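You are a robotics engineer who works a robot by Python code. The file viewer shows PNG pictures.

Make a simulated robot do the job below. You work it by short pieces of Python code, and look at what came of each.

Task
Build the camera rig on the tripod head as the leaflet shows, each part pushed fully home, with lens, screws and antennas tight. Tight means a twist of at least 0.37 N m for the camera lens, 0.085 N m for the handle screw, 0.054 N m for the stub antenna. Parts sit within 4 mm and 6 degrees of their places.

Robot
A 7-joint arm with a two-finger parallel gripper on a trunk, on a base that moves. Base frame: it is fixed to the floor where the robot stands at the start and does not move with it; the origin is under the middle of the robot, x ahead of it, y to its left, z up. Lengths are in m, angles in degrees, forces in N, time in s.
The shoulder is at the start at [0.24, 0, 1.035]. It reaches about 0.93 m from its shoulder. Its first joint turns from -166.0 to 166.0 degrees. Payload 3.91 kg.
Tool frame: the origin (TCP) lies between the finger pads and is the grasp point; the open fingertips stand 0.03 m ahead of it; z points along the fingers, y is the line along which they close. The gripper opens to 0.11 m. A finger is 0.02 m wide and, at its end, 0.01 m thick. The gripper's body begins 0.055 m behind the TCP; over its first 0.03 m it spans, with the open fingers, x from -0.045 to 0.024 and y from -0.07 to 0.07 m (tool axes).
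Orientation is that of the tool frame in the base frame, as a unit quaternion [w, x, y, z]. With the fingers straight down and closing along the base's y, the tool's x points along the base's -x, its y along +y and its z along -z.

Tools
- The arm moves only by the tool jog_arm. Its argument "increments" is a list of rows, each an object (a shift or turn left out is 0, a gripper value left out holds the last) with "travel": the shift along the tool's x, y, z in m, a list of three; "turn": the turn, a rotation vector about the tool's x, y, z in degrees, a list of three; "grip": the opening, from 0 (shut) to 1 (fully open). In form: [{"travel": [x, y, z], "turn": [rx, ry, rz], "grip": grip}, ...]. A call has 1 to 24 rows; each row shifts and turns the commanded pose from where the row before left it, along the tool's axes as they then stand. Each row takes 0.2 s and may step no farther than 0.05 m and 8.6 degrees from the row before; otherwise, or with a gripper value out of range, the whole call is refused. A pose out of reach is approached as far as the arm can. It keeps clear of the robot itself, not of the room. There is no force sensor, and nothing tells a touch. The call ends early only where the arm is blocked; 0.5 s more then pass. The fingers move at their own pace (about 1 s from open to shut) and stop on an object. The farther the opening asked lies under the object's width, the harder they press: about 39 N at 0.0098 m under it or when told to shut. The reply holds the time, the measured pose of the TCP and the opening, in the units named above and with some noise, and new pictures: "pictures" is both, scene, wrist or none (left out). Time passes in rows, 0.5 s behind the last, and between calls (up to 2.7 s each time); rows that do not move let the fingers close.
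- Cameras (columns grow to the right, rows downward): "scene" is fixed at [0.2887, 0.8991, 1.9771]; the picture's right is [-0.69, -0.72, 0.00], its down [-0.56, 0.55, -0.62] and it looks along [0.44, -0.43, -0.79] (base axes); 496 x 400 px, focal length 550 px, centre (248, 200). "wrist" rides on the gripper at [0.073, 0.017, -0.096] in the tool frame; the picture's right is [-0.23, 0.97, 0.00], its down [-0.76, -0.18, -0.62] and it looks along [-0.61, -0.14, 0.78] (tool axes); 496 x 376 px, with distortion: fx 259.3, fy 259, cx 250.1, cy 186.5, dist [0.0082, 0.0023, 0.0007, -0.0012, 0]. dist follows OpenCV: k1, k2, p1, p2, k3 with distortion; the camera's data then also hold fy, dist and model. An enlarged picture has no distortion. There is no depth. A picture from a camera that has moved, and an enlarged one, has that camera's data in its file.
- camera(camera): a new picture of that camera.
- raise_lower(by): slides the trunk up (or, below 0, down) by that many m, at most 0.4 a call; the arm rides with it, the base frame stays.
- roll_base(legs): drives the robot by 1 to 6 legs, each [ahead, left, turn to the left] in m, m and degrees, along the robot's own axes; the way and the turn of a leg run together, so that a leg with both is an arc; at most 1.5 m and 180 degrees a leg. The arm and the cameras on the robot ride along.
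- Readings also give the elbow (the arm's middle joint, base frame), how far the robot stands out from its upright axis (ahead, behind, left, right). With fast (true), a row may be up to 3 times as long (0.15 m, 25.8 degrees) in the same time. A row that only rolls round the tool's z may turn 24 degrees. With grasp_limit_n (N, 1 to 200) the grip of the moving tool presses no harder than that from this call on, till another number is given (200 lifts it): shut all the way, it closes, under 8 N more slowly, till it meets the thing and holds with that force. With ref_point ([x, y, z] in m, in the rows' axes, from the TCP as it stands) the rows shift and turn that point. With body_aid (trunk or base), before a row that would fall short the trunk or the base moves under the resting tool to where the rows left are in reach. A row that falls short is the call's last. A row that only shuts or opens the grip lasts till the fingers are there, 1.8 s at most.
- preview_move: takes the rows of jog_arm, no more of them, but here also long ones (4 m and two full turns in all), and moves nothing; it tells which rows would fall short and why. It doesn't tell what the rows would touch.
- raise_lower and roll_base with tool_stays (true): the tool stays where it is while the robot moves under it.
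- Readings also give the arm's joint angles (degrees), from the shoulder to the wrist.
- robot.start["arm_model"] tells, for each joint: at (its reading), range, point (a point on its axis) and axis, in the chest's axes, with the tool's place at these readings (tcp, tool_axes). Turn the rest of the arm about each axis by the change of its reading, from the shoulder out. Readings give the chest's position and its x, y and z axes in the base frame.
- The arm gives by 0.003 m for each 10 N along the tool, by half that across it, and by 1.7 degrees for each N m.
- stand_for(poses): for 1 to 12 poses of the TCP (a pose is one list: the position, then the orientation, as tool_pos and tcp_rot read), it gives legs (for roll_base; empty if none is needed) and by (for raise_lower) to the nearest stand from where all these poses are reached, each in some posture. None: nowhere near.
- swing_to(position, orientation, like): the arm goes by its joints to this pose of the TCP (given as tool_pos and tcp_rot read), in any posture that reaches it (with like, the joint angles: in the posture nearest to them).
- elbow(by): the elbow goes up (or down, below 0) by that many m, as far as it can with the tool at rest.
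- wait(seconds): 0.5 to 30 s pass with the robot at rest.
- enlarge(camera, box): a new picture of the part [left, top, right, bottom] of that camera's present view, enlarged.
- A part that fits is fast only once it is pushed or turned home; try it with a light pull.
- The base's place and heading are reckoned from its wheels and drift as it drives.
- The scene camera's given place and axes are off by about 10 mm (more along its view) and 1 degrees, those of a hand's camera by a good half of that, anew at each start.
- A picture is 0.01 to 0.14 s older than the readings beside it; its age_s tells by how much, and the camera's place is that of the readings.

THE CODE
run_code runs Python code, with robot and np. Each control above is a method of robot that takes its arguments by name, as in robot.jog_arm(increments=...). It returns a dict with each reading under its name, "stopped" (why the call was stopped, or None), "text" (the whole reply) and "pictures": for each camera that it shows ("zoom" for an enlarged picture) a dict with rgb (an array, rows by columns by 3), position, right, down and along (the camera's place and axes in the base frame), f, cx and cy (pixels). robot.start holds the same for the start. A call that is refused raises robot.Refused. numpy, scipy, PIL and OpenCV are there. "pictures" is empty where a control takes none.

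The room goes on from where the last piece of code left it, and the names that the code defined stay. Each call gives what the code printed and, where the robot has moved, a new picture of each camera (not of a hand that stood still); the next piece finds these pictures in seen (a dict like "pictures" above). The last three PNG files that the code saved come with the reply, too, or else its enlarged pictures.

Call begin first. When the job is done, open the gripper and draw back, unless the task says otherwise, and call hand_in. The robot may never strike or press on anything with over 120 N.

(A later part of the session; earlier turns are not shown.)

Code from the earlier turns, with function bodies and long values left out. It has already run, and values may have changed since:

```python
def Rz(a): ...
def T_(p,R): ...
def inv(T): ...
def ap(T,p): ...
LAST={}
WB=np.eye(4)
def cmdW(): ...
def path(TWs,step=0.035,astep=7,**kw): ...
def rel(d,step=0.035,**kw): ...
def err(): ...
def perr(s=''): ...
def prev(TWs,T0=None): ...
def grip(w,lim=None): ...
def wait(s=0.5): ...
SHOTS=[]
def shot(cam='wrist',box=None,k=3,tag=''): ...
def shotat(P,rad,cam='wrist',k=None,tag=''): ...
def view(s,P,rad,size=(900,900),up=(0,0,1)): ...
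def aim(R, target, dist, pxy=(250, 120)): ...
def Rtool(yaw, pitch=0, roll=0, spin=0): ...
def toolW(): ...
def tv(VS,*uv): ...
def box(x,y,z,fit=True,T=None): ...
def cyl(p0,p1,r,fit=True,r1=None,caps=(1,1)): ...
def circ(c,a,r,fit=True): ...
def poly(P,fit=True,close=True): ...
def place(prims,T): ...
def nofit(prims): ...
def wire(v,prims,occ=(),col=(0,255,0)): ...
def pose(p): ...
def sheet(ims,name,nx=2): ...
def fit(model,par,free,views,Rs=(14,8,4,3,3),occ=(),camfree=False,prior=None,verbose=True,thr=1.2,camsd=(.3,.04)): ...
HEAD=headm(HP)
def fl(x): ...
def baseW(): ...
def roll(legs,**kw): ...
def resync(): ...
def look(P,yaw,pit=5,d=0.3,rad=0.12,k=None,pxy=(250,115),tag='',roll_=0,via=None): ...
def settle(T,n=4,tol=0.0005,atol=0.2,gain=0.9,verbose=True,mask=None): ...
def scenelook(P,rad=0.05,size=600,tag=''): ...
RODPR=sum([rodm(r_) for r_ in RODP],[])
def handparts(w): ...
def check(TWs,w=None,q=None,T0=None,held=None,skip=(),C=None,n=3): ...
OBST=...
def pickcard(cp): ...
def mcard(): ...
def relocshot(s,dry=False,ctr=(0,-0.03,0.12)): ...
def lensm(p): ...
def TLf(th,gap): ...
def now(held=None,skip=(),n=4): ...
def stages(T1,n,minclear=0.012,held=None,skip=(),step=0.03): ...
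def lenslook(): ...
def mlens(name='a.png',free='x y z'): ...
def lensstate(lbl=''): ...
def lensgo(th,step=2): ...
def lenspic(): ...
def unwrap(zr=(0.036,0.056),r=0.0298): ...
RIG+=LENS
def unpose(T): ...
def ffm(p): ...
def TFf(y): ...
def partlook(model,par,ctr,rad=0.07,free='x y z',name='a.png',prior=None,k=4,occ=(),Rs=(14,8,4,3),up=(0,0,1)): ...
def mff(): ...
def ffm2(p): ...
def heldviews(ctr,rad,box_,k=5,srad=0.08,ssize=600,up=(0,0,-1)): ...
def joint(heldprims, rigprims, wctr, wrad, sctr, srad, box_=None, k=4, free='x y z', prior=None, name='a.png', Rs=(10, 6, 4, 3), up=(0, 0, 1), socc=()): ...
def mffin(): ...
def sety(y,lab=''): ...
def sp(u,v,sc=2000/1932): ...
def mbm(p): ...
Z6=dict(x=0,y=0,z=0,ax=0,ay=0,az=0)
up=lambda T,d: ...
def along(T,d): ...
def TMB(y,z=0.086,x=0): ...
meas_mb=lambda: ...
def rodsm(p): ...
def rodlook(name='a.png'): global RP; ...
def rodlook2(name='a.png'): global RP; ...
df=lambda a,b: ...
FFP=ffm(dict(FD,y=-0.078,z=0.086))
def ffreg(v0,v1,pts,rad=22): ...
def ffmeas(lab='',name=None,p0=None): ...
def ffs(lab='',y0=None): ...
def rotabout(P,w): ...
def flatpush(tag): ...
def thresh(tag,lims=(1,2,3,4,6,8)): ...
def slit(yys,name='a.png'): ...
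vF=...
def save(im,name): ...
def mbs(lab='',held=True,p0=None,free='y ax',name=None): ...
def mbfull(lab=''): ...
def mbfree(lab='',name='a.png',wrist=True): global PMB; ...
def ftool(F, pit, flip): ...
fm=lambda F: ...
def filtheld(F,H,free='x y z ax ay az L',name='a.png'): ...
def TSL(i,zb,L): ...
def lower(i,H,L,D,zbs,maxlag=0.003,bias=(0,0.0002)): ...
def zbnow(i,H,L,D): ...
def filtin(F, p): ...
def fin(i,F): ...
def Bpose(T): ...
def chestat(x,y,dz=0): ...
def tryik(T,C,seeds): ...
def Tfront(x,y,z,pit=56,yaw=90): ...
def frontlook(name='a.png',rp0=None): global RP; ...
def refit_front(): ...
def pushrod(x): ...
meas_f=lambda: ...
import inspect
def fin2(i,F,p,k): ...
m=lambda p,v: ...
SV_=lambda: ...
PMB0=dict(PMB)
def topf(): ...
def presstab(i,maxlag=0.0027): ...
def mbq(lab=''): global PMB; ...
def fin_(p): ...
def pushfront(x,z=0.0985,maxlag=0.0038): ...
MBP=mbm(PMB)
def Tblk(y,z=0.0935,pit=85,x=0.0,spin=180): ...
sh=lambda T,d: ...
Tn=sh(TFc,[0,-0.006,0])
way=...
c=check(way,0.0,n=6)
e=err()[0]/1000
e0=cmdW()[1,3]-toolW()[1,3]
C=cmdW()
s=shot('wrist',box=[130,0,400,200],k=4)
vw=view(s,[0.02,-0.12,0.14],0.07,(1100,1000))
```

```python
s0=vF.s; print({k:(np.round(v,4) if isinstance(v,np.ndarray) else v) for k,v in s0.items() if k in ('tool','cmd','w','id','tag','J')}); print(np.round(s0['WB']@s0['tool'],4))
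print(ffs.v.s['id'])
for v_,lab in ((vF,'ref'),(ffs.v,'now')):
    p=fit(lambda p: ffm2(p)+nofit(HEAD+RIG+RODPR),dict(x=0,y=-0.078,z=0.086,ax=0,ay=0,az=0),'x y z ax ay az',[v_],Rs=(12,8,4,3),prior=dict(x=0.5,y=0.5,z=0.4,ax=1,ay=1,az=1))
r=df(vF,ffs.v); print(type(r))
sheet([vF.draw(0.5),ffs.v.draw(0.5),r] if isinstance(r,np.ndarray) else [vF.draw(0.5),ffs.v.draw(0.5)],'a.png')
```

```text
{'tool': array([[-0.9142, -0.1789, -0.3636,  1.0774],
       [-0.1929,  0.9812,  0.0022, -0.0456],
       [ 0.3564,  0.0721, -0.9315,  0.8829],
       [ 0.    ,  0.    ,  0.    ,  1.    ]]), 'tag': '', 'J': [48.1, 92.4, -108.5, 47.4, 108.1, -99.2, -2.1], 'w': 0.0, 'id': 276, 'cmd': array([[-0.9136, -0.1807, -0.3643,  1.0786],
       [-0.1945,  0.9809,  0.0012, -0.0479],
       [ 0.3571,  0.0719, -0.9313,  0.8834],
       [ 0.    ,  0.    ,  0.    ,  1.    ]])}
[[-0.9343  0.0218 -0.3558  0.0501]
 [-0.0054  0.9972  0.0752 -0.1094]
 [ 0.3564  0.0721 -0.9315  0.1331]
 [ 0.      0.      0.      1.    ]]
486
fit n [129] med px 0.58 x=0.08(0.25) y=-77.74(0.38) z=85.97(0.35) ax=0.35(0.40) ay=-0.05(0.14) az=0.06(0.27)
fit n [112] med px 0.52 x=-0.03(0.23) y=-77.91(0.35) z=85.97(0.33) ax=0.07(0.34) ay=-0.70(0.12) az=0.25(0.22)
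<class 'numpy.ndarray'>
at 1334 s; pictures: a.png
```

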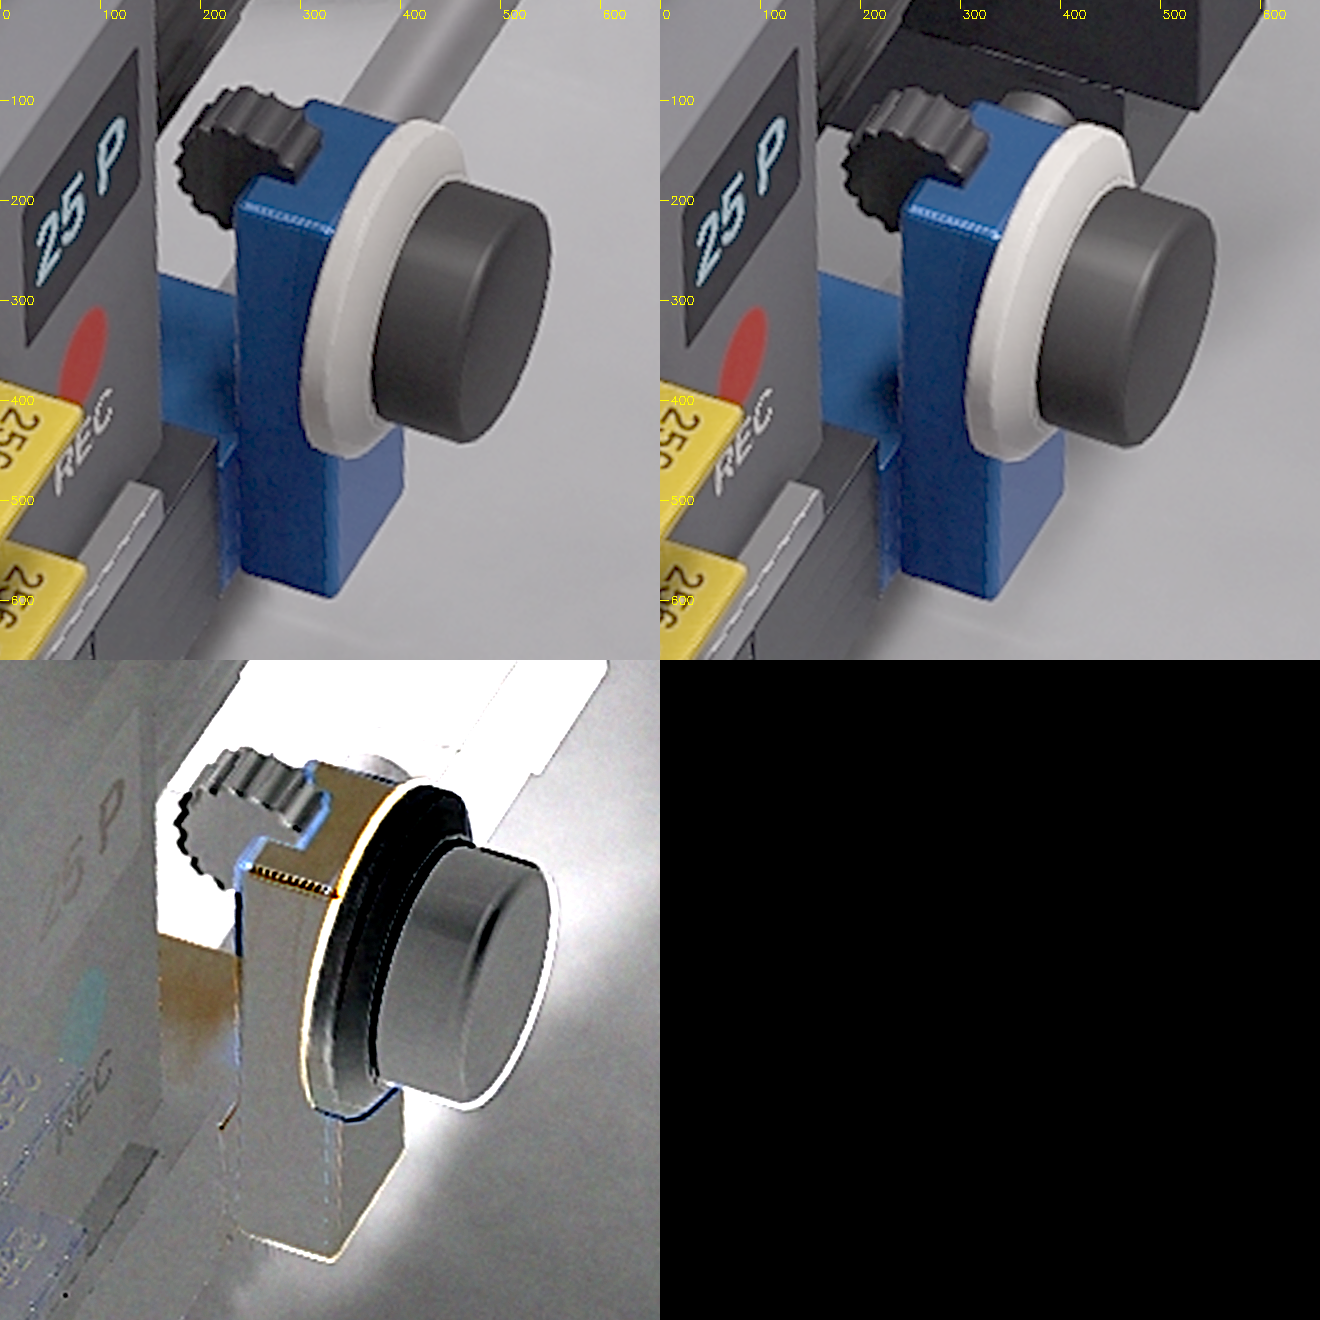

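```python
cands=[k for k,v in globals().items() if isinstance(v,list) and len(v)>50 and isinstance(v[0],dict) and 'cam' in v[0]]; print(cands)
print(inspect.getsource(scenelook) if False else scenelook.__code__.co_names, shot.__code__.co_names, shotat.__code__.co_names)
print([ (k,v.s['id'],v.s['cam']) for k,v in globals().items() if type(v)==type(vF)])
```

```text
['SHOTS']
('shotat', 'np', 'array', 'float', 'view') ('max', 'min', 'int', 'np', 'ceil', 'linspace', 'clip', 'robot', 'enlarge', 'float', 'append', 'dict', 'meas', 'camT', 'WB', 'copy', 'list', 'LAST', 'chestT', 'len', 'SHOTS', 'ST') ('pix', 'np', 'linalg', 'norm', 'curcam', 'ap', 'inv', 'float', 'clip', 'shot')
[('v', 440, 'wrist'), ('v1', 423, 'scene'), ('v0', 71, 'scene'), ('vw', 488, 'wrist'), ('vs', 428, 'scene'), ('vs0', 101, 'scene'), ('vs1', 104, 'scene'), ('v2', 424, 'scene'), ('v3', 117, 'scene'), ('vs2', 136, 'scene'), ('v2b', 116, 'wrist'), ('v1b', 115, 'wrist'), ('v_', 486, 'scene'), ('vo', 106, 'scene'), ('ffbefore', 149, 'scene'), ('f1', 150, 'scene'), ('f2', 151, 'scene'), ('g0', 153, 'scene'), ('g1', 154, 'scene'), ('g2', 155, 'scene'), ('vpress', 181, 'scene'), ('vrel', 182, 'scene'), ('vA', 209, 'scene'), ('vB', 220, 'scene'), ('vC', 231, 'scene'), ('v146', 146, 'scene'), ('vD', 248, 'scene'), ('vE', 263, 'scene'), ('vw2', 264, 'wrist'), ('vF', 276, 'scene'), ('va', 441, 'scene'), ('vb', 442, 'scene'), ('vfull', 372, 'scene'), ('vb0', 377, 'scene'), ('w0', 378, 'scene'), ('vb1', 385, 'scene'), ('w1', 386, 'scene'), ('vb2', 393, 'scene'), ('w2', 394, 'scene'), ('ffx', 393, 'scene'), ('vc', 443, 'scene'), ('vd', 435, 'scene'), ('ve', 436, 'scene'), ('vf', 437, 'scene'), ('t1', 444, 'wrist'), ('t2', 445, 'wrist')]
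at 1334 s; pictures: none, as the robot has not moved
```

```python
import time; t0=time.time()
for s_ in SHOTS[262:]:
    if s_['cam']!='scene': continue
    try:
        v_=view(s_,[-0.055,-0.078,0.13],0.05,(660,660)); im=v_.draw(1.0)
        cov=(im[100:450,250:550].sum(2)>0).mean()
        if cov<0.97: continue
        T=s_['WB']@s_['tool']; hand=nofit(place([q for n in handparts(s_['w']).values() for q in n],T))
        p=fit(lambda p: ffm2(p)+nofit(HEAD+RIG+RODPR)+hand,dict(x=0,y=-0.0783,z=0.086,ax=0,ay=-0.3,az=0),'ay y',[v_],Rs=(8,4,3),verbose=False)
        print(s_['id'],'y %.2f ay %.2f'%(p['y']*1e3,p['ay']),'tool',(T[:3,3]*1e3).round(0),'w',s_['w'])
    except Exception as e: print(s_['id'],'err',str(e)[:40])
    if time.time()-t0>100: print('stop'); break
```

```text
263 y -78.68 ay -0.06 tool [  57. -112.  136.] w 0.0
265 y -78.68 ay -0.06 tool [  50. -114.  133.] w 0.0
266 y -78.69 ay 0.00 tool [  48. -108.  134.] w 0.0
267 y -78.68 ay -0.06 tool [  50. -106.  134.] w 0.0
268 y -78.69 ay -0.02 tool [  48. -108.  133.] w 0.0
269 y -78.65 ay -0.03 tool [  48. -107.  133.] w 0.0
270 y -78.03 ay -0.10 tool [  48. -107.  134.] w 0.0
271 y -78.03 ay -0.11 tool [  48. -106.  134.] w 0.0
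272 y -78.03 ay -0.10 tool [  48. -106.  134.] w 0.0
273 y -78.04 ay -0.10 tool [  48. -106.  134.] w 0.0
274 y -78.03 ay -0.10 tool [  48. -106.  134.] w 0.0
275 y -78.04 ay -0.10 tool [  48. -106.  134.] w 0.0
276 y -78.08 ay -0.02 tool [  50. -109.  133.] w 0.0
277 y -78.06 ay -0.09 tool [ -35. -221.  182.] w 0.034
279 y -78.07 ay -0.11 tool [ -35. -221.  182.] w 0.034
293 y -78.08 ay -0.08 tool [ -56. -247.  215.] w 0.0689
295 y -78.09 ay -0.10 tool [ -57. -247.  215.] w 0.0689
324 y -78.06 ay -0.09 tool [ -44. -183.  290.] w 0.0837
340 y -78.89 ay -0.51 tool [ -28. -160.  315.] w 0.0164
345 y -78.95 ay -0.50 tool [ -56. -189.  210.] w 0.0689
347 y -78.87 ay -0.41 tool [ -57. -187.  212.] w 0.0689
349 y -78.92 ay -0.68 tool [ -57. -187.  212.] w 0.0689
351 y -78.82 ay -0.55 tool [ -56. -188.  213.] w 0.0689
353 y -78.50 ay -0.52 tool [ -57. -187.  213.] w 0.0689
355 y -78.28 ay -0.55 tool [ -57. -187.  214.] w 0.0689
357 y -77.98 ay -0.50 tool [ -58. -186.  216.] w 0.0689
359 y -77.87 ay -0.55 tool [ -58. -186.  216.] w 0.0689
361 y -77.85 ay -0.51 tool [ -58. -186.  216.] w 0.0689
363 y -78.11 ay -0.55 tool [ -58. -186.  215.] w 0.0689
365 y -78.06 ay -0.52 tool [ -58. -186.  214.] w 0.0689
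367 y -78.15 ay -0.53 tool [ -58. -186.  214.] w 0.0689
369 y -78.99 ay -0.94 tool [ -56. -185.  215.] w 0.0857
372 y -79.02 ay -0.87 tool [ -45. -186.  291.] w 0.0857
377 y -79.01 ay -0.94 tool [   2. -274.  116.] w 0.0
379 y -78.98 ay -0.94 tool [ -29. -249.  107.] w 0.0
380 y -78.99 ay -0.95 tool [ -29. -246.  108.] w 0.0
381 y -78.99 ay -0.94 tool [ -28. -246.  107.] w 0.0
382 y -78.99 ay -0.92 tool [ -28. -246.  107.] w 0.0
383 y -78.99 ay -0.92 tool [ -28. -246.  107.] w 0.0
384 y -79.00 ay -0.94 tool [ -29. -246.  108.] w 0.0
385 y -78.99 ay -0.95 tool [ -29. -254.  108.] w 0.0
387 y -79.00 ay -0.94 tool [  32. -247.  108.] w 0.0
388 y -79.01 ay -0.94 tool [  32. -247.  108.] w 0.0
389 y -79.01 ay -0.95 tool [  32. -247.  108.] w 0.0
390 y -79.02 ay -0.93 tool [  32. -247.  108.] w 0.0
391 y -79.01 ay -0.94 tool [  32. -246.  108.] w 0.0
392 y -79.03 ay -0.96 tool [  32. -246.  108.] w 0.0
393 y -79.03 ay -0.94 tool [  31. -253.  107.] w 0.0
456 y -78.59 ay 0.14 tool [   4. -146.  323.] w 0.0896
473 y -78.72 ay -0.58 tool [ -30. -259.  106.] w 0.0003
475 y -78.75 ay -0.57 tool [  52. -108.  136.] w 0.0003
476 y -78.75 ay -0.57 tool [  50. -106.  134.] w 0.0003
477 y -78.91 ay -0.60 tool [  50. -104.  133.] w 0.0003
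478 y -79.12 ay -0.55 tool [  50. -104.  135.] w 0.0003
479 y -79.00 ay -0.55 tool [  50. -104.  135.] w 0.0003
480 y -78.26 ay -0.59 tool [  49. -103.  134.] w 0.0003
481 y -78.26 ay -0.59 tool [  49. -103.  134.] w 0.0003
482 y -78.05 ay -0.55 tool [  49. -103.  134.] w 0.0003
484 y -78.05 ay -0.55 tool [  49. -103.  134.] w 0.0003
485 y -78.33 ay -0.75 tool [  50. -108.  135.] w 0.0003
486 y -78.33 ay -0.75 tool [  92. -111.  222.] w 0.0003
at 1334 s; pictures: none, as the robot has not moved
```

```python
way=[T_([0.095,-0.115,0.32],Rtool(90,-8,8)),T_([0.03,-0.08,0.40],Rtool(45,0,0)),T_([-0.12,-0.05,0.42],Rtool(0,5))]
c=check(way,0.0); print(c,prev(way)[:200])
path(way); grip(0.08)
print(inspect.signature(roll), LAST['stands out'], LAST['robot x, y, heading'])
roll([[0,0.36,0]]); resync(); print(np.round(baseW(),4))
T=aim(Rtool(0,15),np.array([0,-0.03,0.13]),0.38,(250,115)); print(check([T],0.08), prev([T])[:100])
```

```text
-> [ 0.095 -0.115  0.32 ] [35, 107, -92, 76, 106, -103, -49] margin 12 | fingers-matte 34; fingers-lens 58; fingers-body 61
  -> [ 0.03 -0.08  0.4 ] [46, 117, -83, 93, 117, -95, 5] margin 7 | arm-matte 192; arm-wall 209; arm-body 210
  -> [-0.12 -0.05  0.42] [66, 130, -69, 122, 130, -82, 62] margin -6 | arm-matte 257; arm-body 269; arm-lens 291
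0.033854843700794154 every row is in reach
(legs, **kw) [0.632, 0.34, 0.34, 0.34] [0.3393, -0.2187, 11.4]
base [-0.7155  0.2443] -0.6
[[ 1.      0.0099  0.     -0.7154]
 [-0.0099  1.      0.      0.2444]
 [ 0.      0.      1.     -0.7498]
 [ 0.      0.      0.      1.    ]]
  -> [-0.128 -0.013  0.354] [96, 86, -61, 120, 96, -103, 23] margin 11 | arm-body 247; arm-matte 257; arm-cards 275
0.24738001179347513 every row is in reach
at 1344 s; pictures: scene, wrist
```

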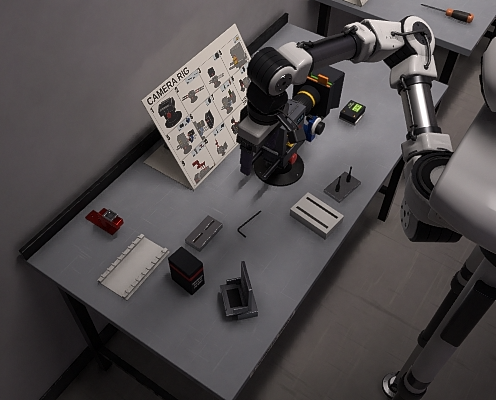

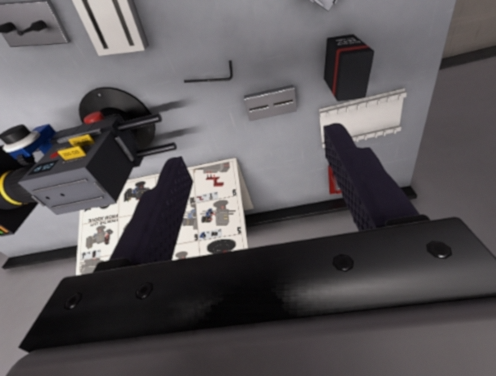

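```python
s=look((0,-0.03,0.13),0,15,0.38,0.2,k=3.5); relocshot(s); print(np.round(baseW(),4))
PP=np.array([-0.16,0.45,0.05])
cand=[(0,5,0.33),(-45,20,0.32),(45,20,0.32),(-90,25,0.32),(90,25,0.32)]
for y_,p_,d_ in cand:
    T=aim(Rtool(y_,p_),PP,d_,(250,115)); check([T_([-0.13,0.2,0.36],Rtool(0,8)),T],0.08); print(prev([T_([-0.13,0.2,0.36],Rtool(0,8)),T])[:80])
```

```text
look pos [-0.1272 -0.0124  0.3516] err mm [ 0.4  1.  -2.5] deg [-0.    0.02 -0.1 ] w 0.0802 J [99, 93, -65, 120, 100, -96, 23]
leaflet 220 [ 0.37  1.09 -0.3  -0.04 -0.01 -0.06]
fit n [1238] med px 0.88 x=0.23(0.03) y=1.20(0.03) az=-0.26(0.03)
[[ 1.      0.0068  0.     -0.7165]
 [-0.0068  1.      0.      0.241 ]
 [ 0.      0.      1.     -0.7498]
 [ 0.      0.      0.      1.    ]]
  -> [-0.13  0.2   0.36] [77, 105, -65, 131, 111, -94, 58] margin 16 | arm-body 248; arm-matte 266; arm-cards 275
  -> [-0.224  0.462  0.249] [28, 116, -87, 137, 105, -75, 108] margin 7 | arm-plate 228; arm-body 278; arm-battery 288
every row is in reach
  -> [-0.13  0.2   0.36] [77, 105, -65, 131, 111, -94, 58] margin 16 | arm-body 248; arm-matte 266; arm-cards 275
  -> [-0.227  0.533  0.218] [-1, 123, -105, 125, 105, -80, 163] margin -2 | fingers-plate 79; arm-plate 198; arm-battery 276
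every row is in reach
  -> [-0.13  0.2   0.36] [77, 105, -65, 131, 111, -94, 58] margin 16 | arm-body 248; arm-matte 266; arm-cards 275
  -> [-0.243  0.383  0.218] [52, 98, -85, 158, 80, -75, 64] margin -11 | fingers-plate 80; arm-plate 195; arm-body 216
would fall short: row 2 (row 2: joint 4 at its end (1 is at the shoulder); short
  -> [-0.13  0.2   0.36] [77, 105, -65, 131, 111, -94, 58] margin 16 | arm-body 248; arm-matte 266; arm-cards 275
  -> [-0.149  0.571  0.208] [-9, 116, -114, 97, 117, -90, 184] margin -12 | fingers-plate 83; arm-plate 204; arm-battery 228
would fall short: row 2 (row 2: joint 2, 7 at its end (1 is at the shoulder); sh
  -> [-0.13  0.2   0.36] [77, 105, -65, 131, 111, -94, 58] margin 16 | arm-body 248; arm-matte 266; arm-cards 275
  -> [-0.171  0.329  0.208] [69, 77, -84, 142, 95, -80, -19] margin 5 | fingers-plate 80; arm-body 174; arm-cards 181
every row is in reach
at 1348 s; pictures: scene, wrist, loc.png
```

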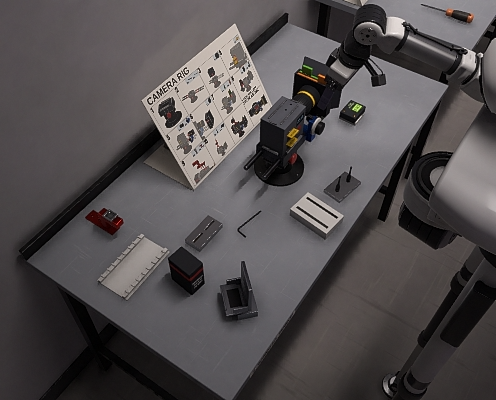

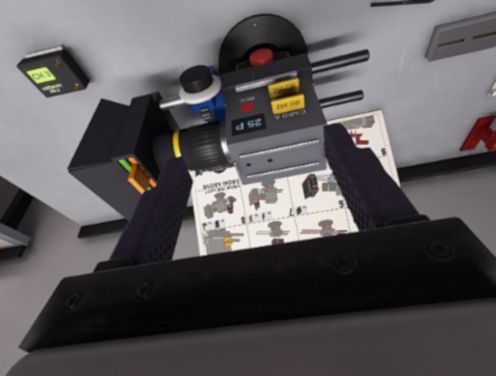

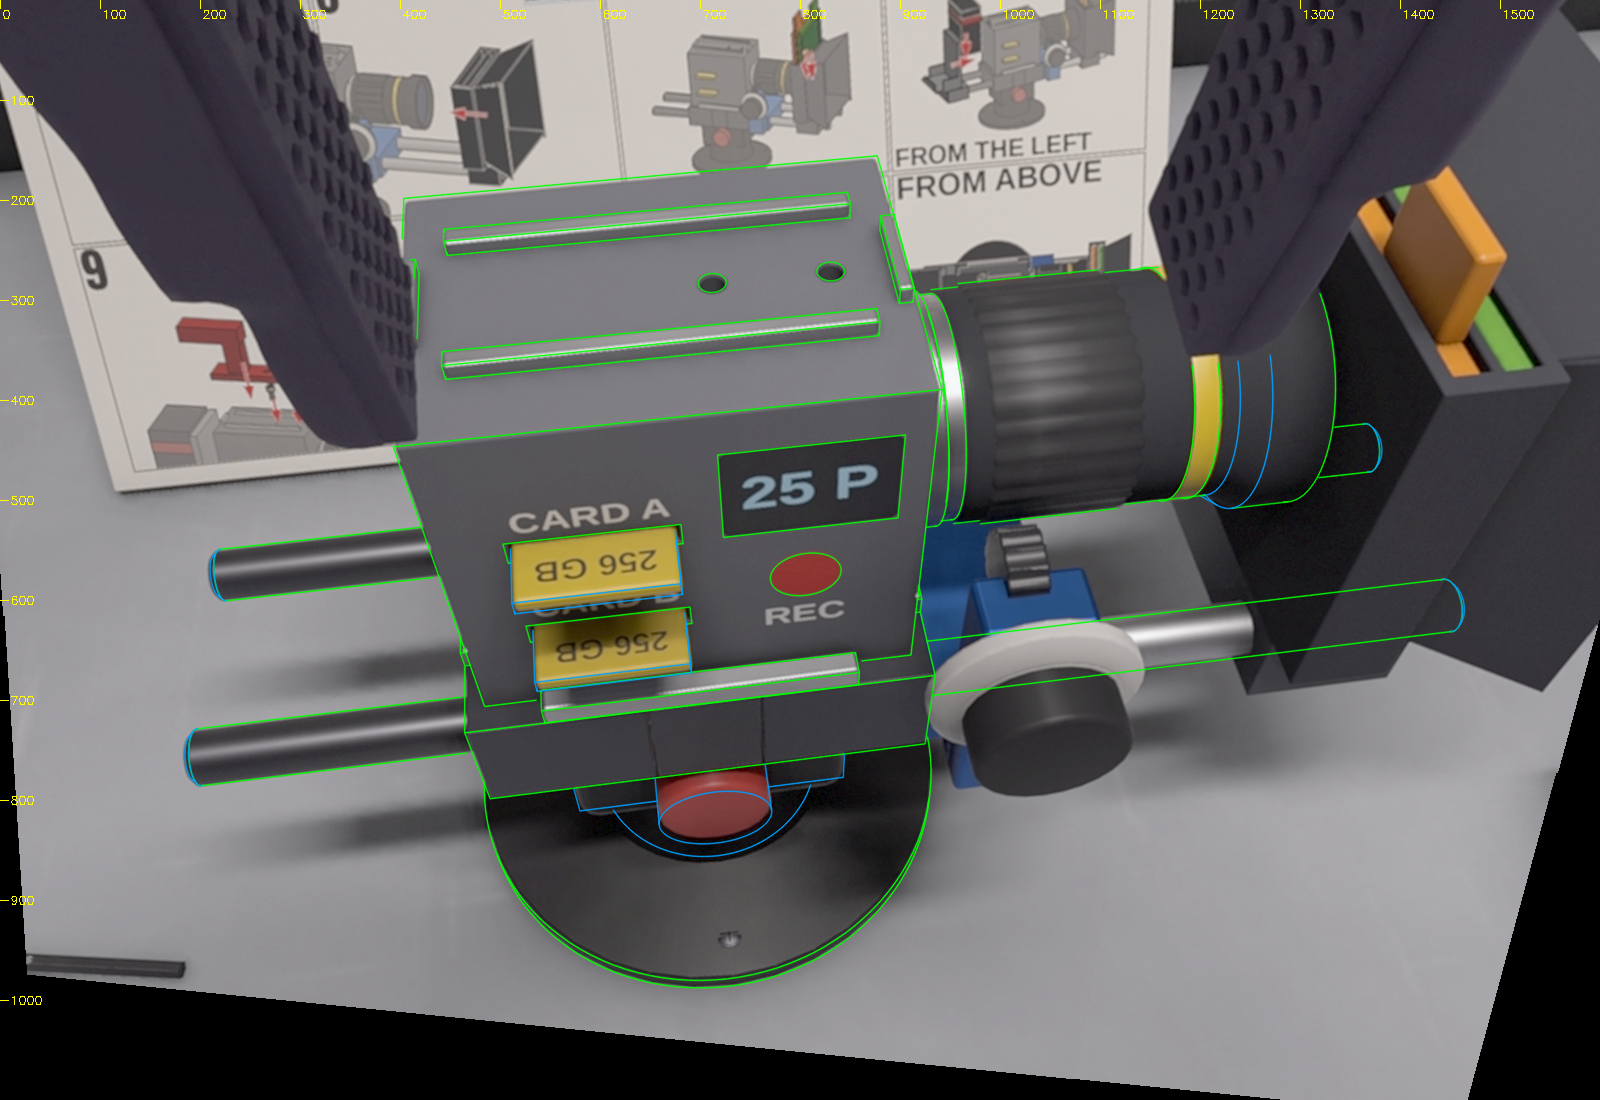

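```python
grip(0.11)
path([T_([-0.13,0.2,0.36],Rtool(0,8))])
PS=[]
PS.append(look(PP,80,28,0.30,0.09,k=5))
PS.append(look(PP,0,-12,0.30,0.09,k=5))
PS.append(look(PP,-40,18,0.32,0.09,k=5))
PV=[view(s_,PP,0.085,(900,900)) for s_ in PS]+[scenelook(PP,0.085,900)]
sheet([v.draw(0.55) for v in PV],'a.png')
```

```text
SKIP would fall short: row 1 (row 1: joint 4 at its end (1 is at the shoulder); short by 0.07 m and 24.0 degrees; the last pose is in reach with the trunk moved by -0.1 m; with body_aid the robot looks for a place from which the rows are in reach)
look pos [-0.1587  0.4586  0.2289] err mm [-1.  -1.2 -0.4] deg [-0.13 -0.03 -0.01] w 0.1099 J [28, 104, -92, 120, 113, -82, 88]
look pos [-0.2302  0.5216  0.2205] err mm [-0.6 -1.8 -1. ] deg [ 0.21 -0.03 -0.14] w 0.1099 J [5, 110, -95, 128, 97, -91, 161]
Traceback (most recent call last):
  File "code235", line 7, in <module>
    PV=[view(s_,PP,0.085,(900,900)) for s_ in PS]+[scenelook(PP,0.085,900)]
        ~~~~^^^^^^^^^^^^^^^^^^^^^^^
TypeError: 'NoneType' object is not subscriptable
at 1356 s; pictures: scene, wrist, 4825_zoom.png, 4826_zoom.png, 4827_zoom.png
```

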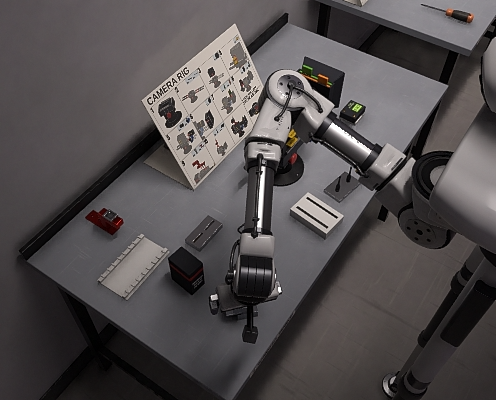

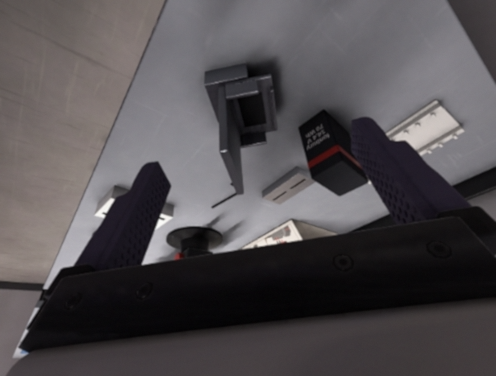

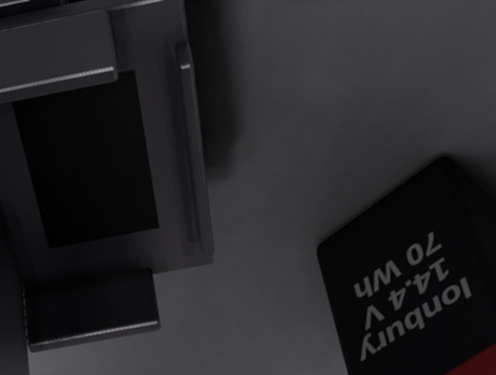

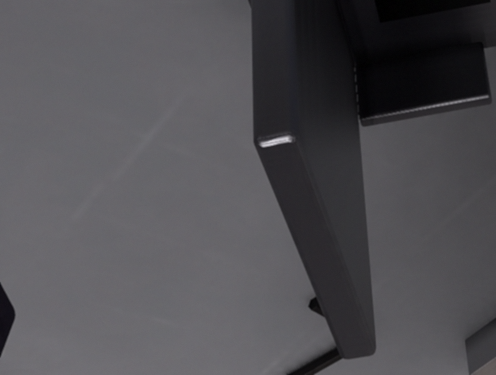

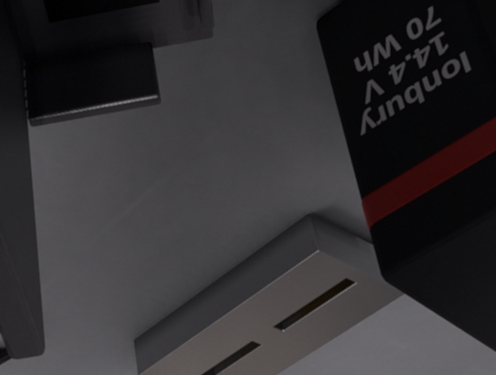

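```python
PS=[s_ for s_ in PS if s_ is not None]; _=now(); print(ap(WB,LAST['elbow']))
Tm_=T_([-0.15,0.42,0.28],Rtool(20,0)); T=aim(Rtool(95,18),PP,0.30,(250,115)); print(check([Tm_,T],0.11),prev([Tm_,T])[:100])
path([Tm_]); PS.append(look(PP,95,18,0.30,0.09,k=5)); _=now()
PV=[view(s_,PP,0.085,(900,900)) for s_ in PS if s_ is not None]+[scenelook(PP,0.085,900)]
sheet([v.draw(0.55) for v in PV],'a.png')
```

```text
now J [5, 110, -95, 128, 97, -91, 161] fingers-plate 85; arm-plate 200; arm-battery 279; arm-body 280
[-0.1333  0.2462  0.5112]
  -> [-0.15  0.42  0.28] [36, 101, -79, 127, 105, -92, 72] margin 14 | fingers-plate 88; arm-body 197; arm-plate 203
  -> [-0.162  0.362  0.206] [57, 81, -84, 138, 93, -83, -15] margin 9 | fingers-plate 66; arm-body 147; arm-cards 162
0.06597149205677633 every row is in reach
look pos [-0.1626  0.3624  0.2058] err mm [-0.5  0.5 -0.6] deg [ 0.12  0.03 -0.1 ] w 0.1099 J [57, 80, -83, 138, 93, -84, -15]
   now J [57, 80, -83, 138, 93, -84, -15] fingers-plate 65; arm-body 143; arm-cards 159; arm-ff 164
at 1362 s; pictures: scene, wrist, a.png
```

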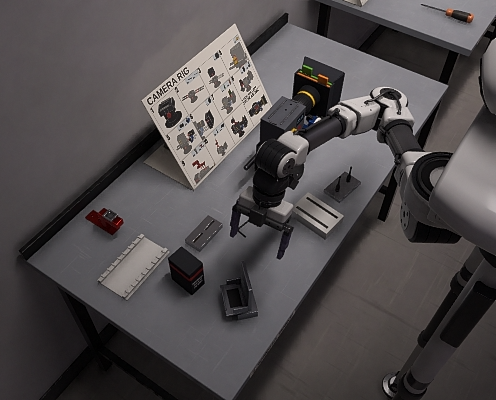

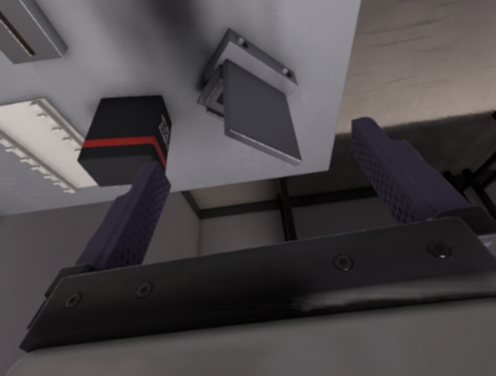

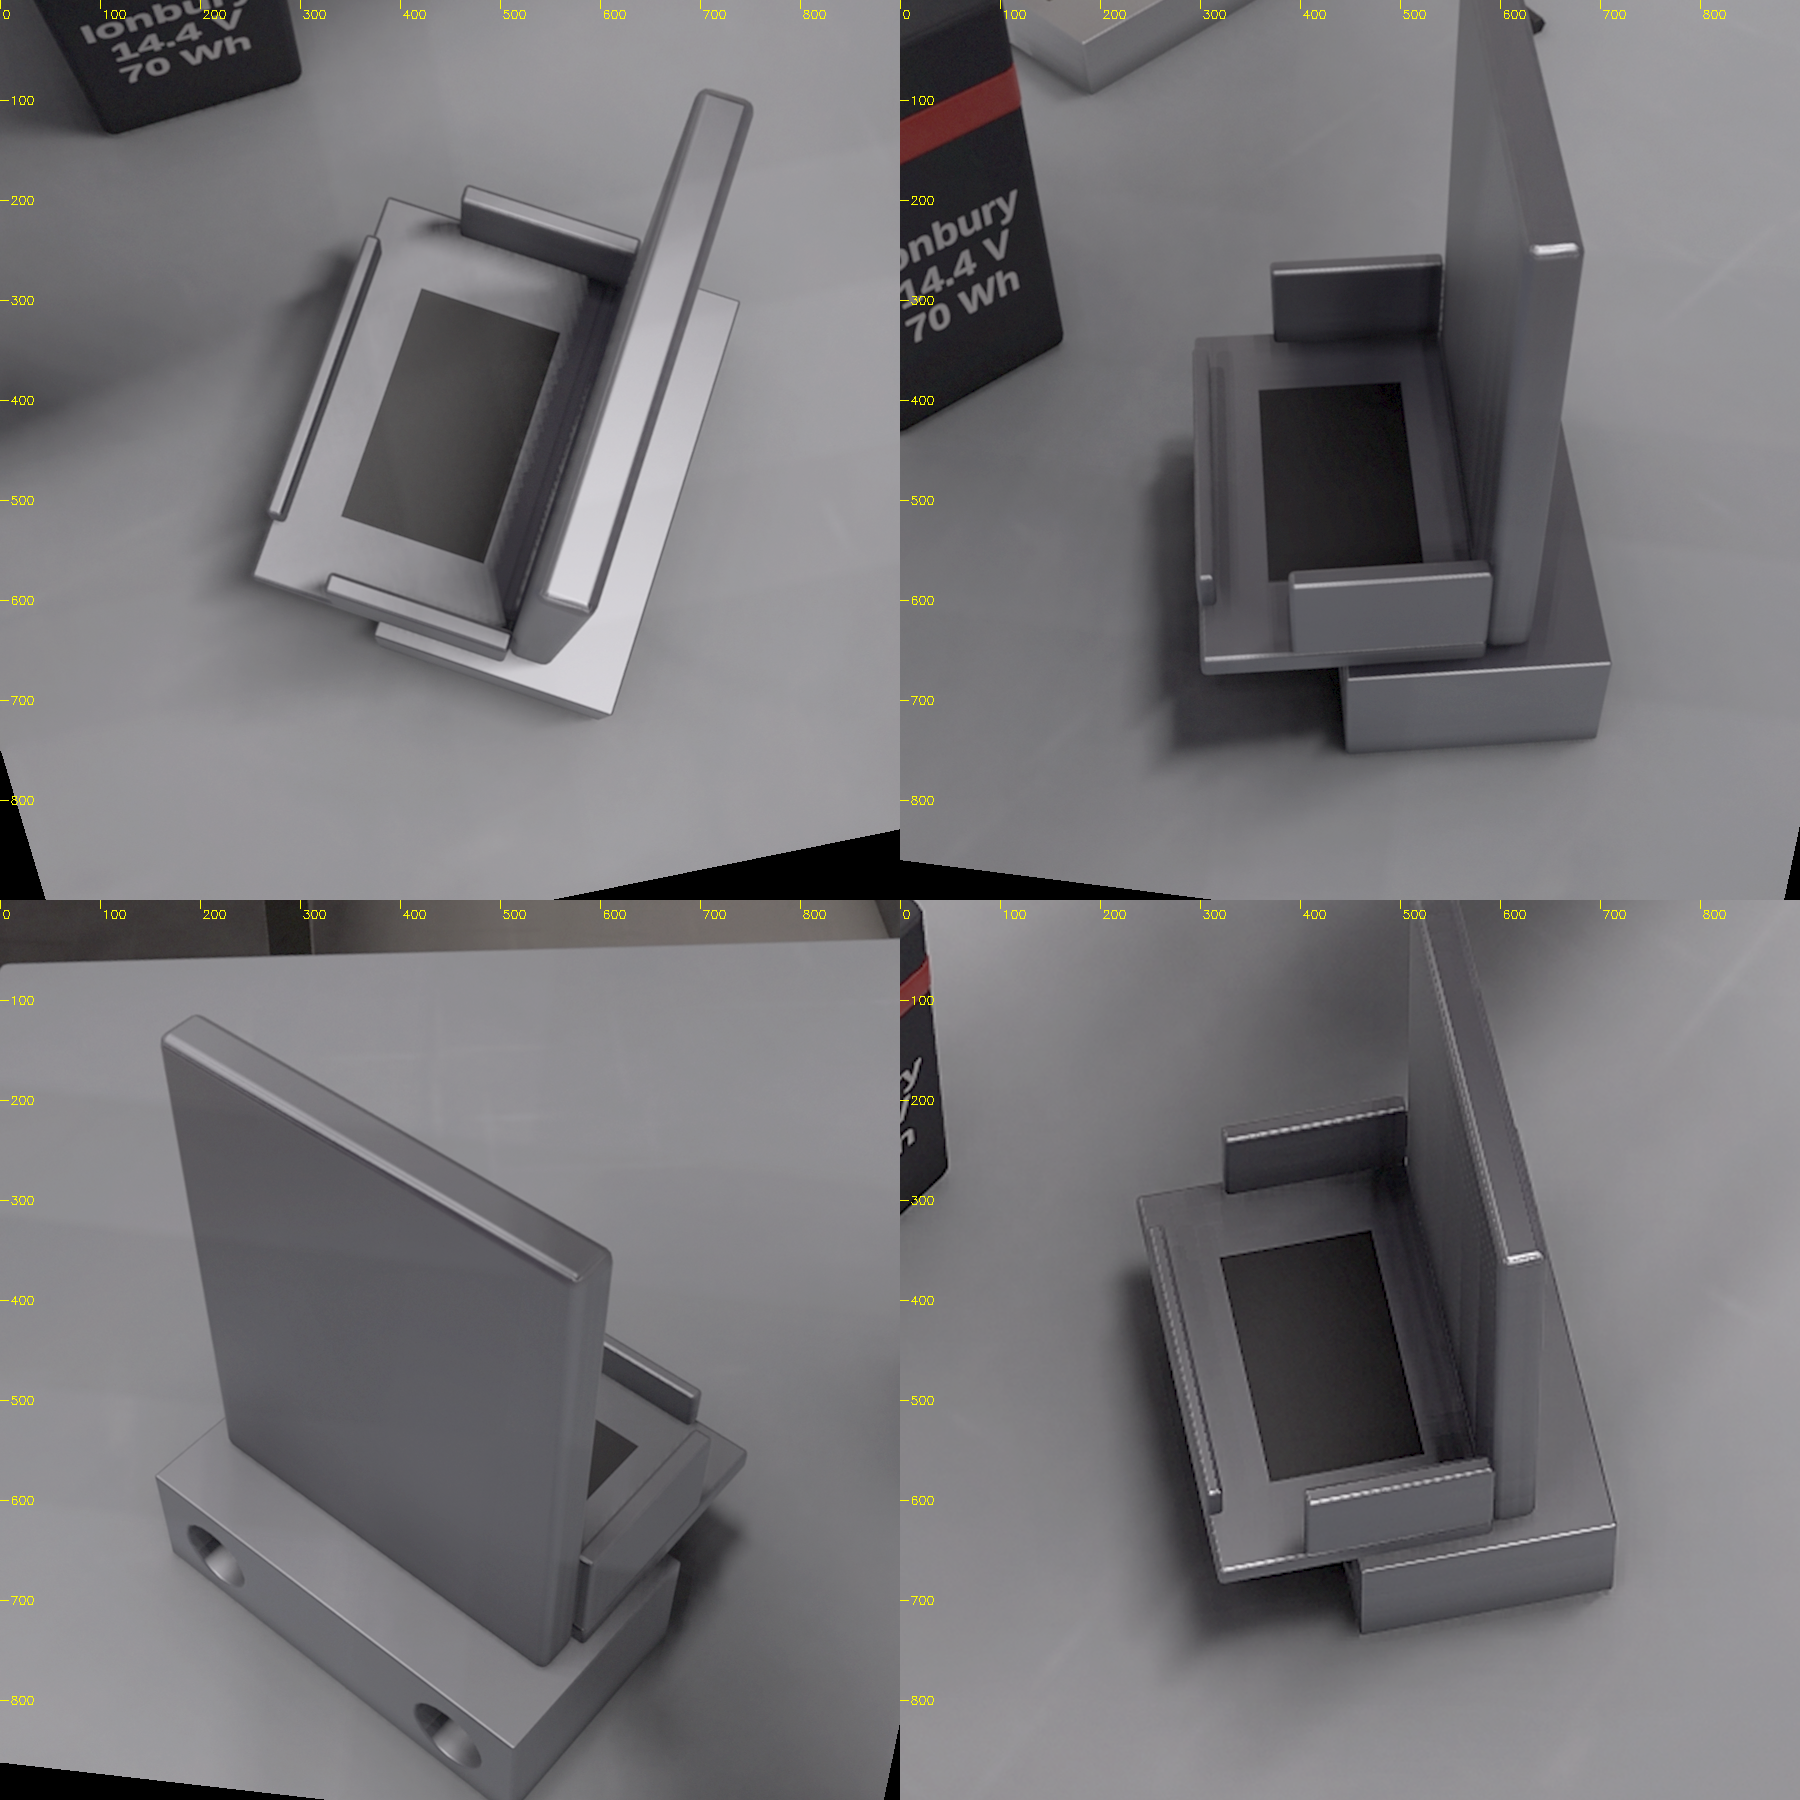

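```python
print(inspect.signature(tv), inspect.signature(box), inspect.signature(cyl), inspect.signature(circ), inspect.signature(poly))
pts={'A':[(611,715),(710,661),(157,576),(716,623)],'B':[(739,301),None,(513,847),None],'C':[(377,638),(448,677),None,(461,671)],'D':[(596,607),(683,250),(162,140),(643,355)],
'E':[(254,574),(303,660),None,(320,673)],'F':[(389,198),(295,339),(746,553),(238,297)],'Drear':[(543,593),(631,252),(198,115),(603,358)],'Dfar':[(753,101),None,(578,385),None],
'wall_n_out':[(326,587),(390,585),None,(407,603)],'wall_f_in':[(463,198),(371,272),None,(324,241)],'lip_n':[(270,515),(299,583),None,(305,595)],'pad_n_r':[(341,516),(368,582),None,(370,581)],'pad_f_f':[(560,333),(501,382),None,(471,331)],'pad_f_r':[(422,289),(359,391),(638,546),(320,359)]}
Q={}
for k,u in pts.items():
    r=tv(PV,*u); Q[k]=r[0] if isinstance(r,tuple) else r
az=np.degrees(np.arctan2(*(Q['B']-Q['A'])[[1,0]])); O=(Q['A']+Q['B'])/2; O[2]=0; Tp_=T_(O,Rz(az)); print(O,az)
for k in Q: print(k,(ap(inv(Tp_),Q[k])*1e3).round(1))
```

```text
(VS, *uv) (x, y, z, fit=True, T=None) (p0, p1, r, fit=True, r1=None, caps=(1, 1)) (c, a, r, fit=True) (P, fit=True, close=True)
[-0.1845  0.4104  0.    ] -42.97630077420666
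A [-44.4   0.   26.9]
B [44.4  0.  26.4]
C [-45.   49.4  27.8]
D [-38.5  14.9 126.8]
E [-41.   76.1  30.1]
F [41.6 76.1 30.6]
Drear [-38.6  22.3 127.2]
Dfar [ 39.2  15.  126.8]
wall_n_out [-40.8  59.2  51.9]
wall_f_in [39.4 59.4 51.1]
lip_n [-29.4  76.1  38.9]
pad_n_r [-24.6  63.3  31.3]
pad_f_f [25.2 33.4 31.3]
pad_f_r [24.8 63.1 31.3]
at 1362 s; pictures: none, as the robot has not moved
```

```python
def bpm(p):
    pr=[box((-p['w']/2,p['w']/2),(0,p['l']),(0,p['h'])),
        box((-p['uw']/2,p['uw']/2),(p['u0'],p['u1']),(p['h'],p['uh'])),
        box((-p['tw']/2,p['tw']/2),(p['u1']+0.001,p['tl']),(p['h'],p['tz'])),
        box((-p['tw']/2,-p['wi']),(p['u1']+0.001,p['wl']),(p['tz'],p['wz'])),box((p['wi'],p['tw']/2),(p['u1']+0.001,p['wl']),(p['tz'],p['wz'])),
        box((-p['lw'],p['lw']),(p['li'],p['tl']),(p['tz'],p['lz'])),
        poly([[-0.025,p['pc']-0.015,p['tz']+0.0003],[0.025,p['pc']-0.015,p['tz']+0.0003],[0.025,p['pc']+0.015,p['tz']+0.0003],[-0.025,p['pc']+0.015,p['tz']+0.0003]])]
    pr+=[circ([sg*0.03,-0.0001,p['hz']],[0,-1,0],p['hr']) for sg in (-1,1)]
    return place(pr,pose({k:p[k] for k in Z6}))
BD=dict(x=O[0],y=O[1],z=0,ax=0,ay=0,az=az,w=0.09,l=0.05,h=0.027,uw=0.08,u0=0.0145,u1=0.0228,uh=0.128,tw=0.083,tl=0.0766,tz=0.031,wi=0.0386,wl=0.060,wz=0.052,lw=0.03,li=0.0736,lz=0.039,pc=0.0483,hz=0.013,hr=0.008)
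BD=fit(bpm,BD,'x y az',PV,Rs=(10,6,4),camfree=True,camsd=(0.6,0.08))
BD=fit(bpm,BD,'x y az w l h uw u0 u1 uh tw tl tz wi wl wz lw li lz pc hz hr',PV,Rs=(7,5,4,3,3),camfree=True,camsd=(0.6,0.08))
sheet([v.draw(0.55,wire(v,bpm(BD))) for v in PV],'a.png')
```

```text
fit n [711, 629, 535, 661] med px 1.08 x=-183.54(0.04) y=410.41(0.04) az=-43.11(0.03)
fit n [666, 634, 544, 659] med px 0.55 x=-183.52(0.06) y=410.94(0.09) az=-42.90(0.03) w=89.40(0.12) l=49.72(0.10) h=27.24(0.16) uw=78.68(0.10) u0=14.82(0.07) u1=22.69(0.05) uh=128.09(0.17) tw=83.10(0.08) tl=76.56(0.07) tz=32.00(0.17) wi=38.40(0.05) wl=59.41(0.06) wz=52.88(0.16) lw=29.43(0.05) li=73.48(0.08) lz=40.55(0.19) pc=48.32(0.07) hz=13.50(0.22) hr=7.83(0.08)
at 1362 s; pictures: a.png
```

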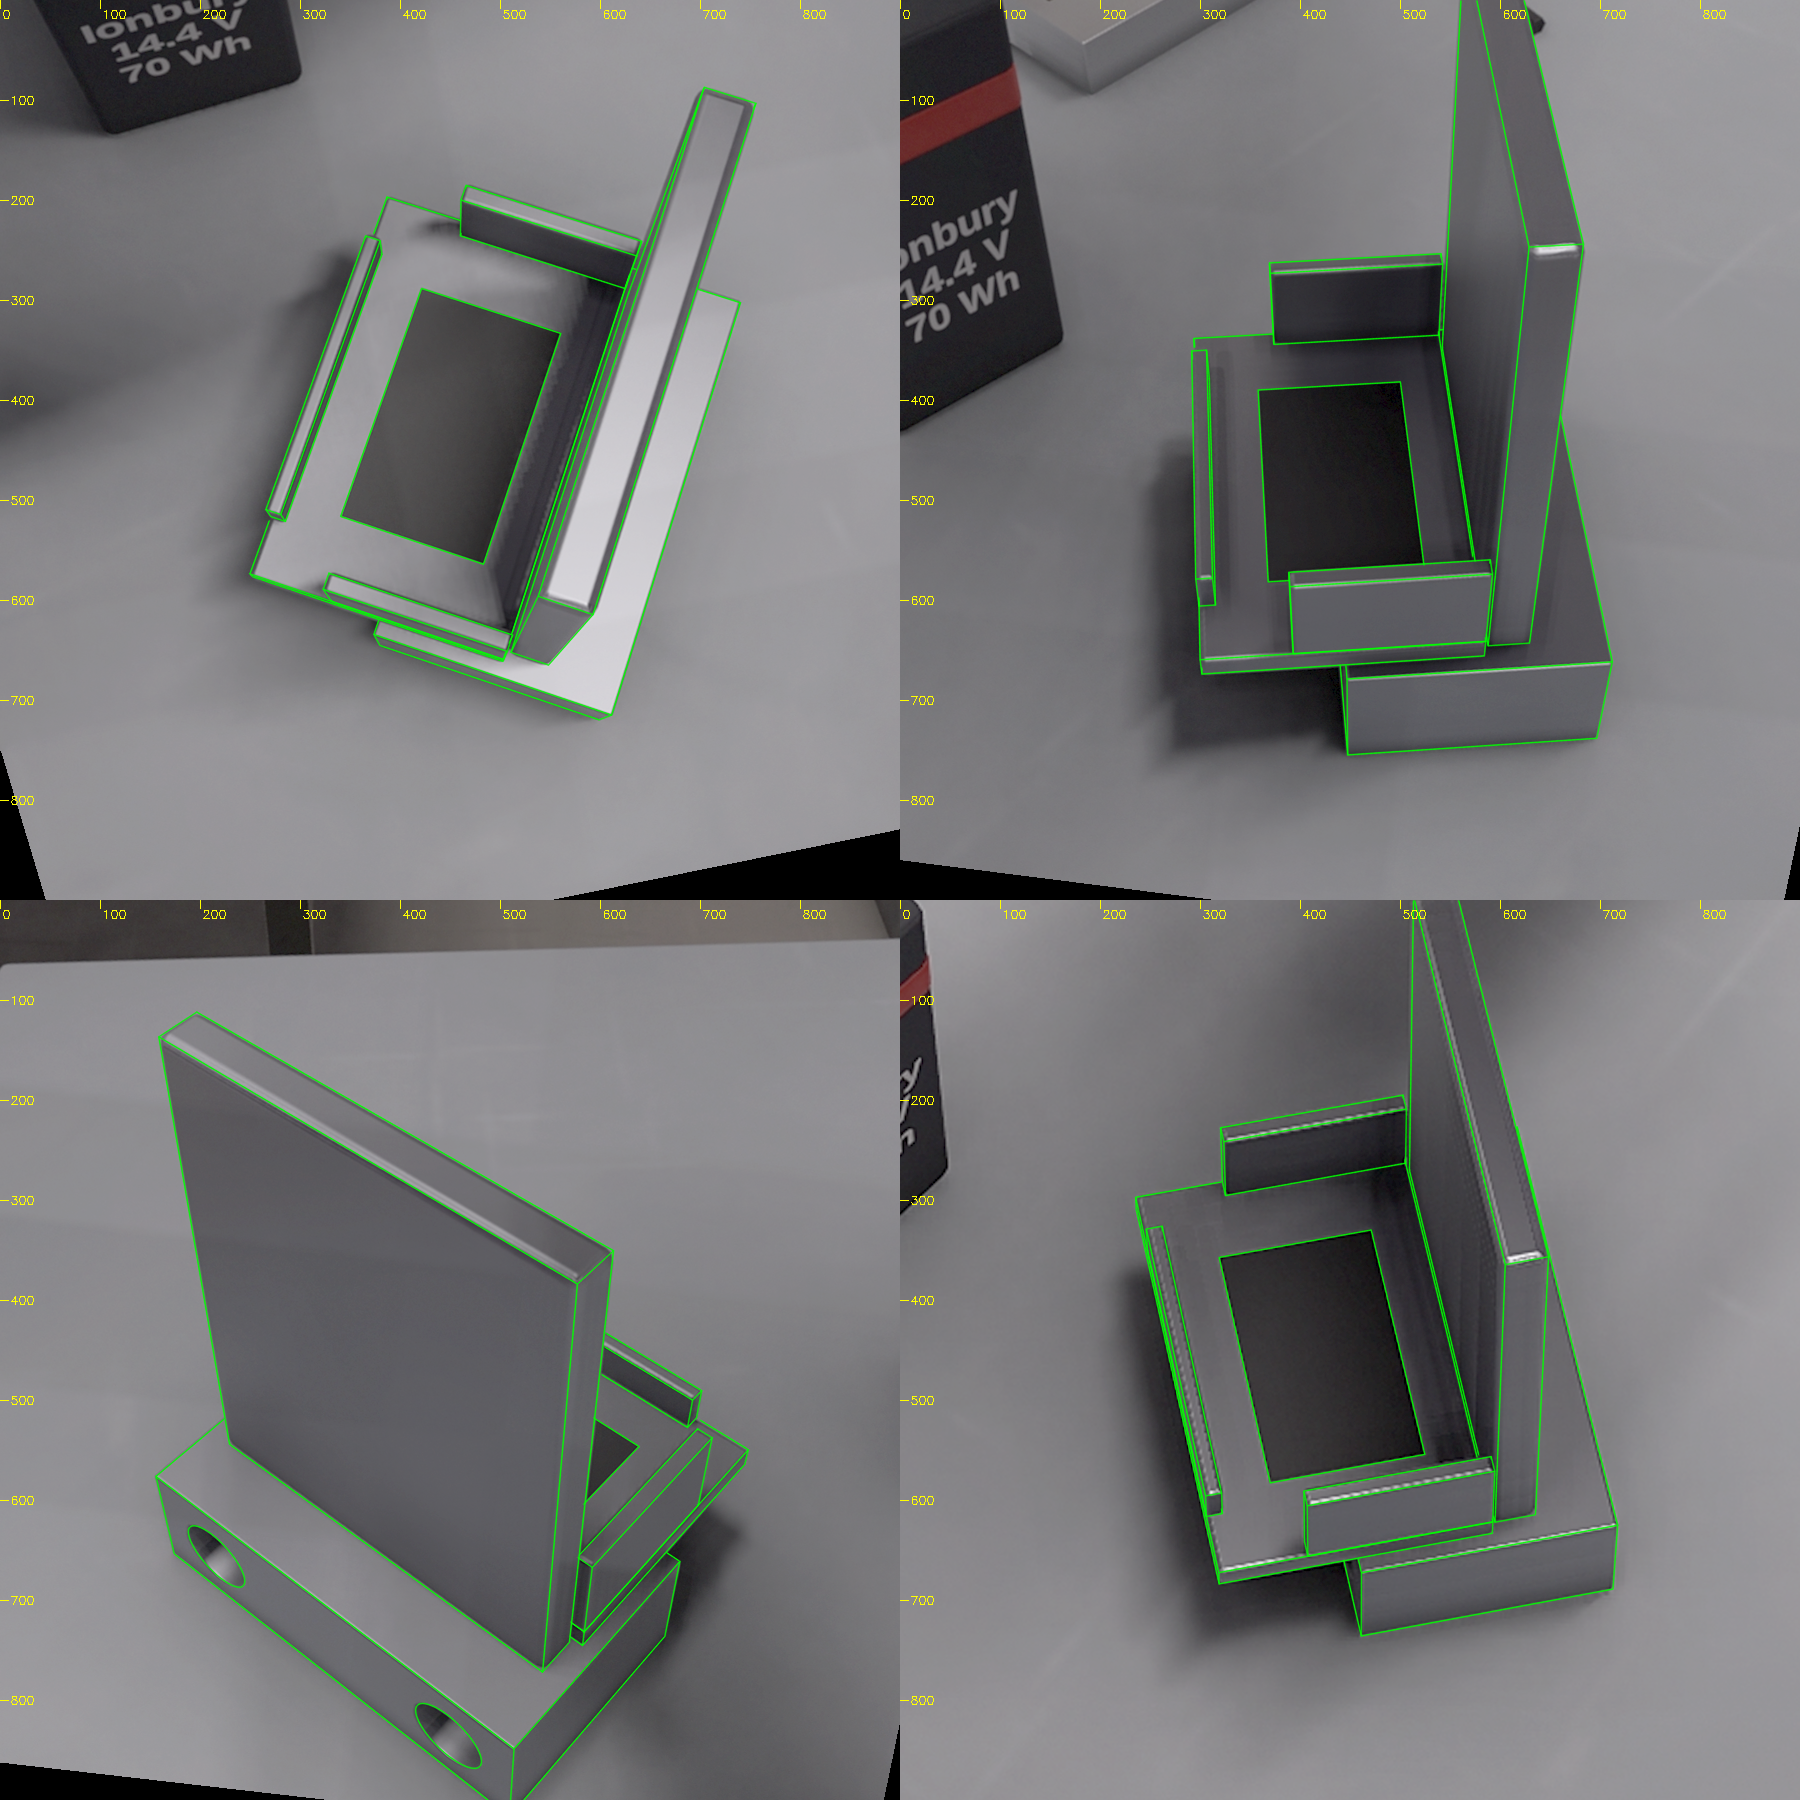

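```python
BD['hz']=0.013
BPP=bpm(dict(BD,x=0,y=0,z=0,ax=0,ay=0,az=0)); PB0=pose({k:BD[k] for k in Z6}); OBST['plate']=place(BPP,PB0)
GP=T_([0,0.01875,0.092],Rtool(90,0)); Tg=PB0@GP
TBP=lambda y: T_([0,y,0.086],np.eye(3))
HPL=place(BPP,inv(GP))
way=[up(Tg,0.14),up(Tg,0.06),Tg]
print(check(way,0.104),prev(way)[:100])
way2=[up(Tg,0.14),up(TBP(0.24)@GP,0.06),TBP(0.16)@GP,TBP(0.06)@GP]
print(check(way[:1]+way2[1:],0.079,held=HPL,skip=('plate',)),prev(way2)[:100])
```

```text
-> [-0.171  0.425  0.232] [35, 94, -83, 132, 98, -93, 50] margin 9 | fingers-plate 63; arm-body 145; arm-cards 163
  -> [-0.171  0.425  0.152] [35, 89, -94, 132, 86, -87, 50] margin 15 | fingers-plate 13; fingers-battery 74; body-plate 79
  -> [-0.171  0.425  0.092] [34, 85, -103, 130, 78, -83, 50] margin 15 | fingers-plate 13; body-plate 19; arm-plate 54
0.012658931489746755 every row is in reach
Traceback (most recent call last):
  File "code239", line 9, in <module>
    print(check(way[:1]+way2[1:],0.079,held=HPL,skip=('plate',)),prev(way2)[:100])
          ~~~~~^^^^^^^^^^^^^^^^^^^^^^^^^^^^^^^^^^^^^^^^^^^^^^^^^
TypeError: float() argument must be a string or a real number, not 'dict'
at 1362 s; pictures: scene, wrist
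```

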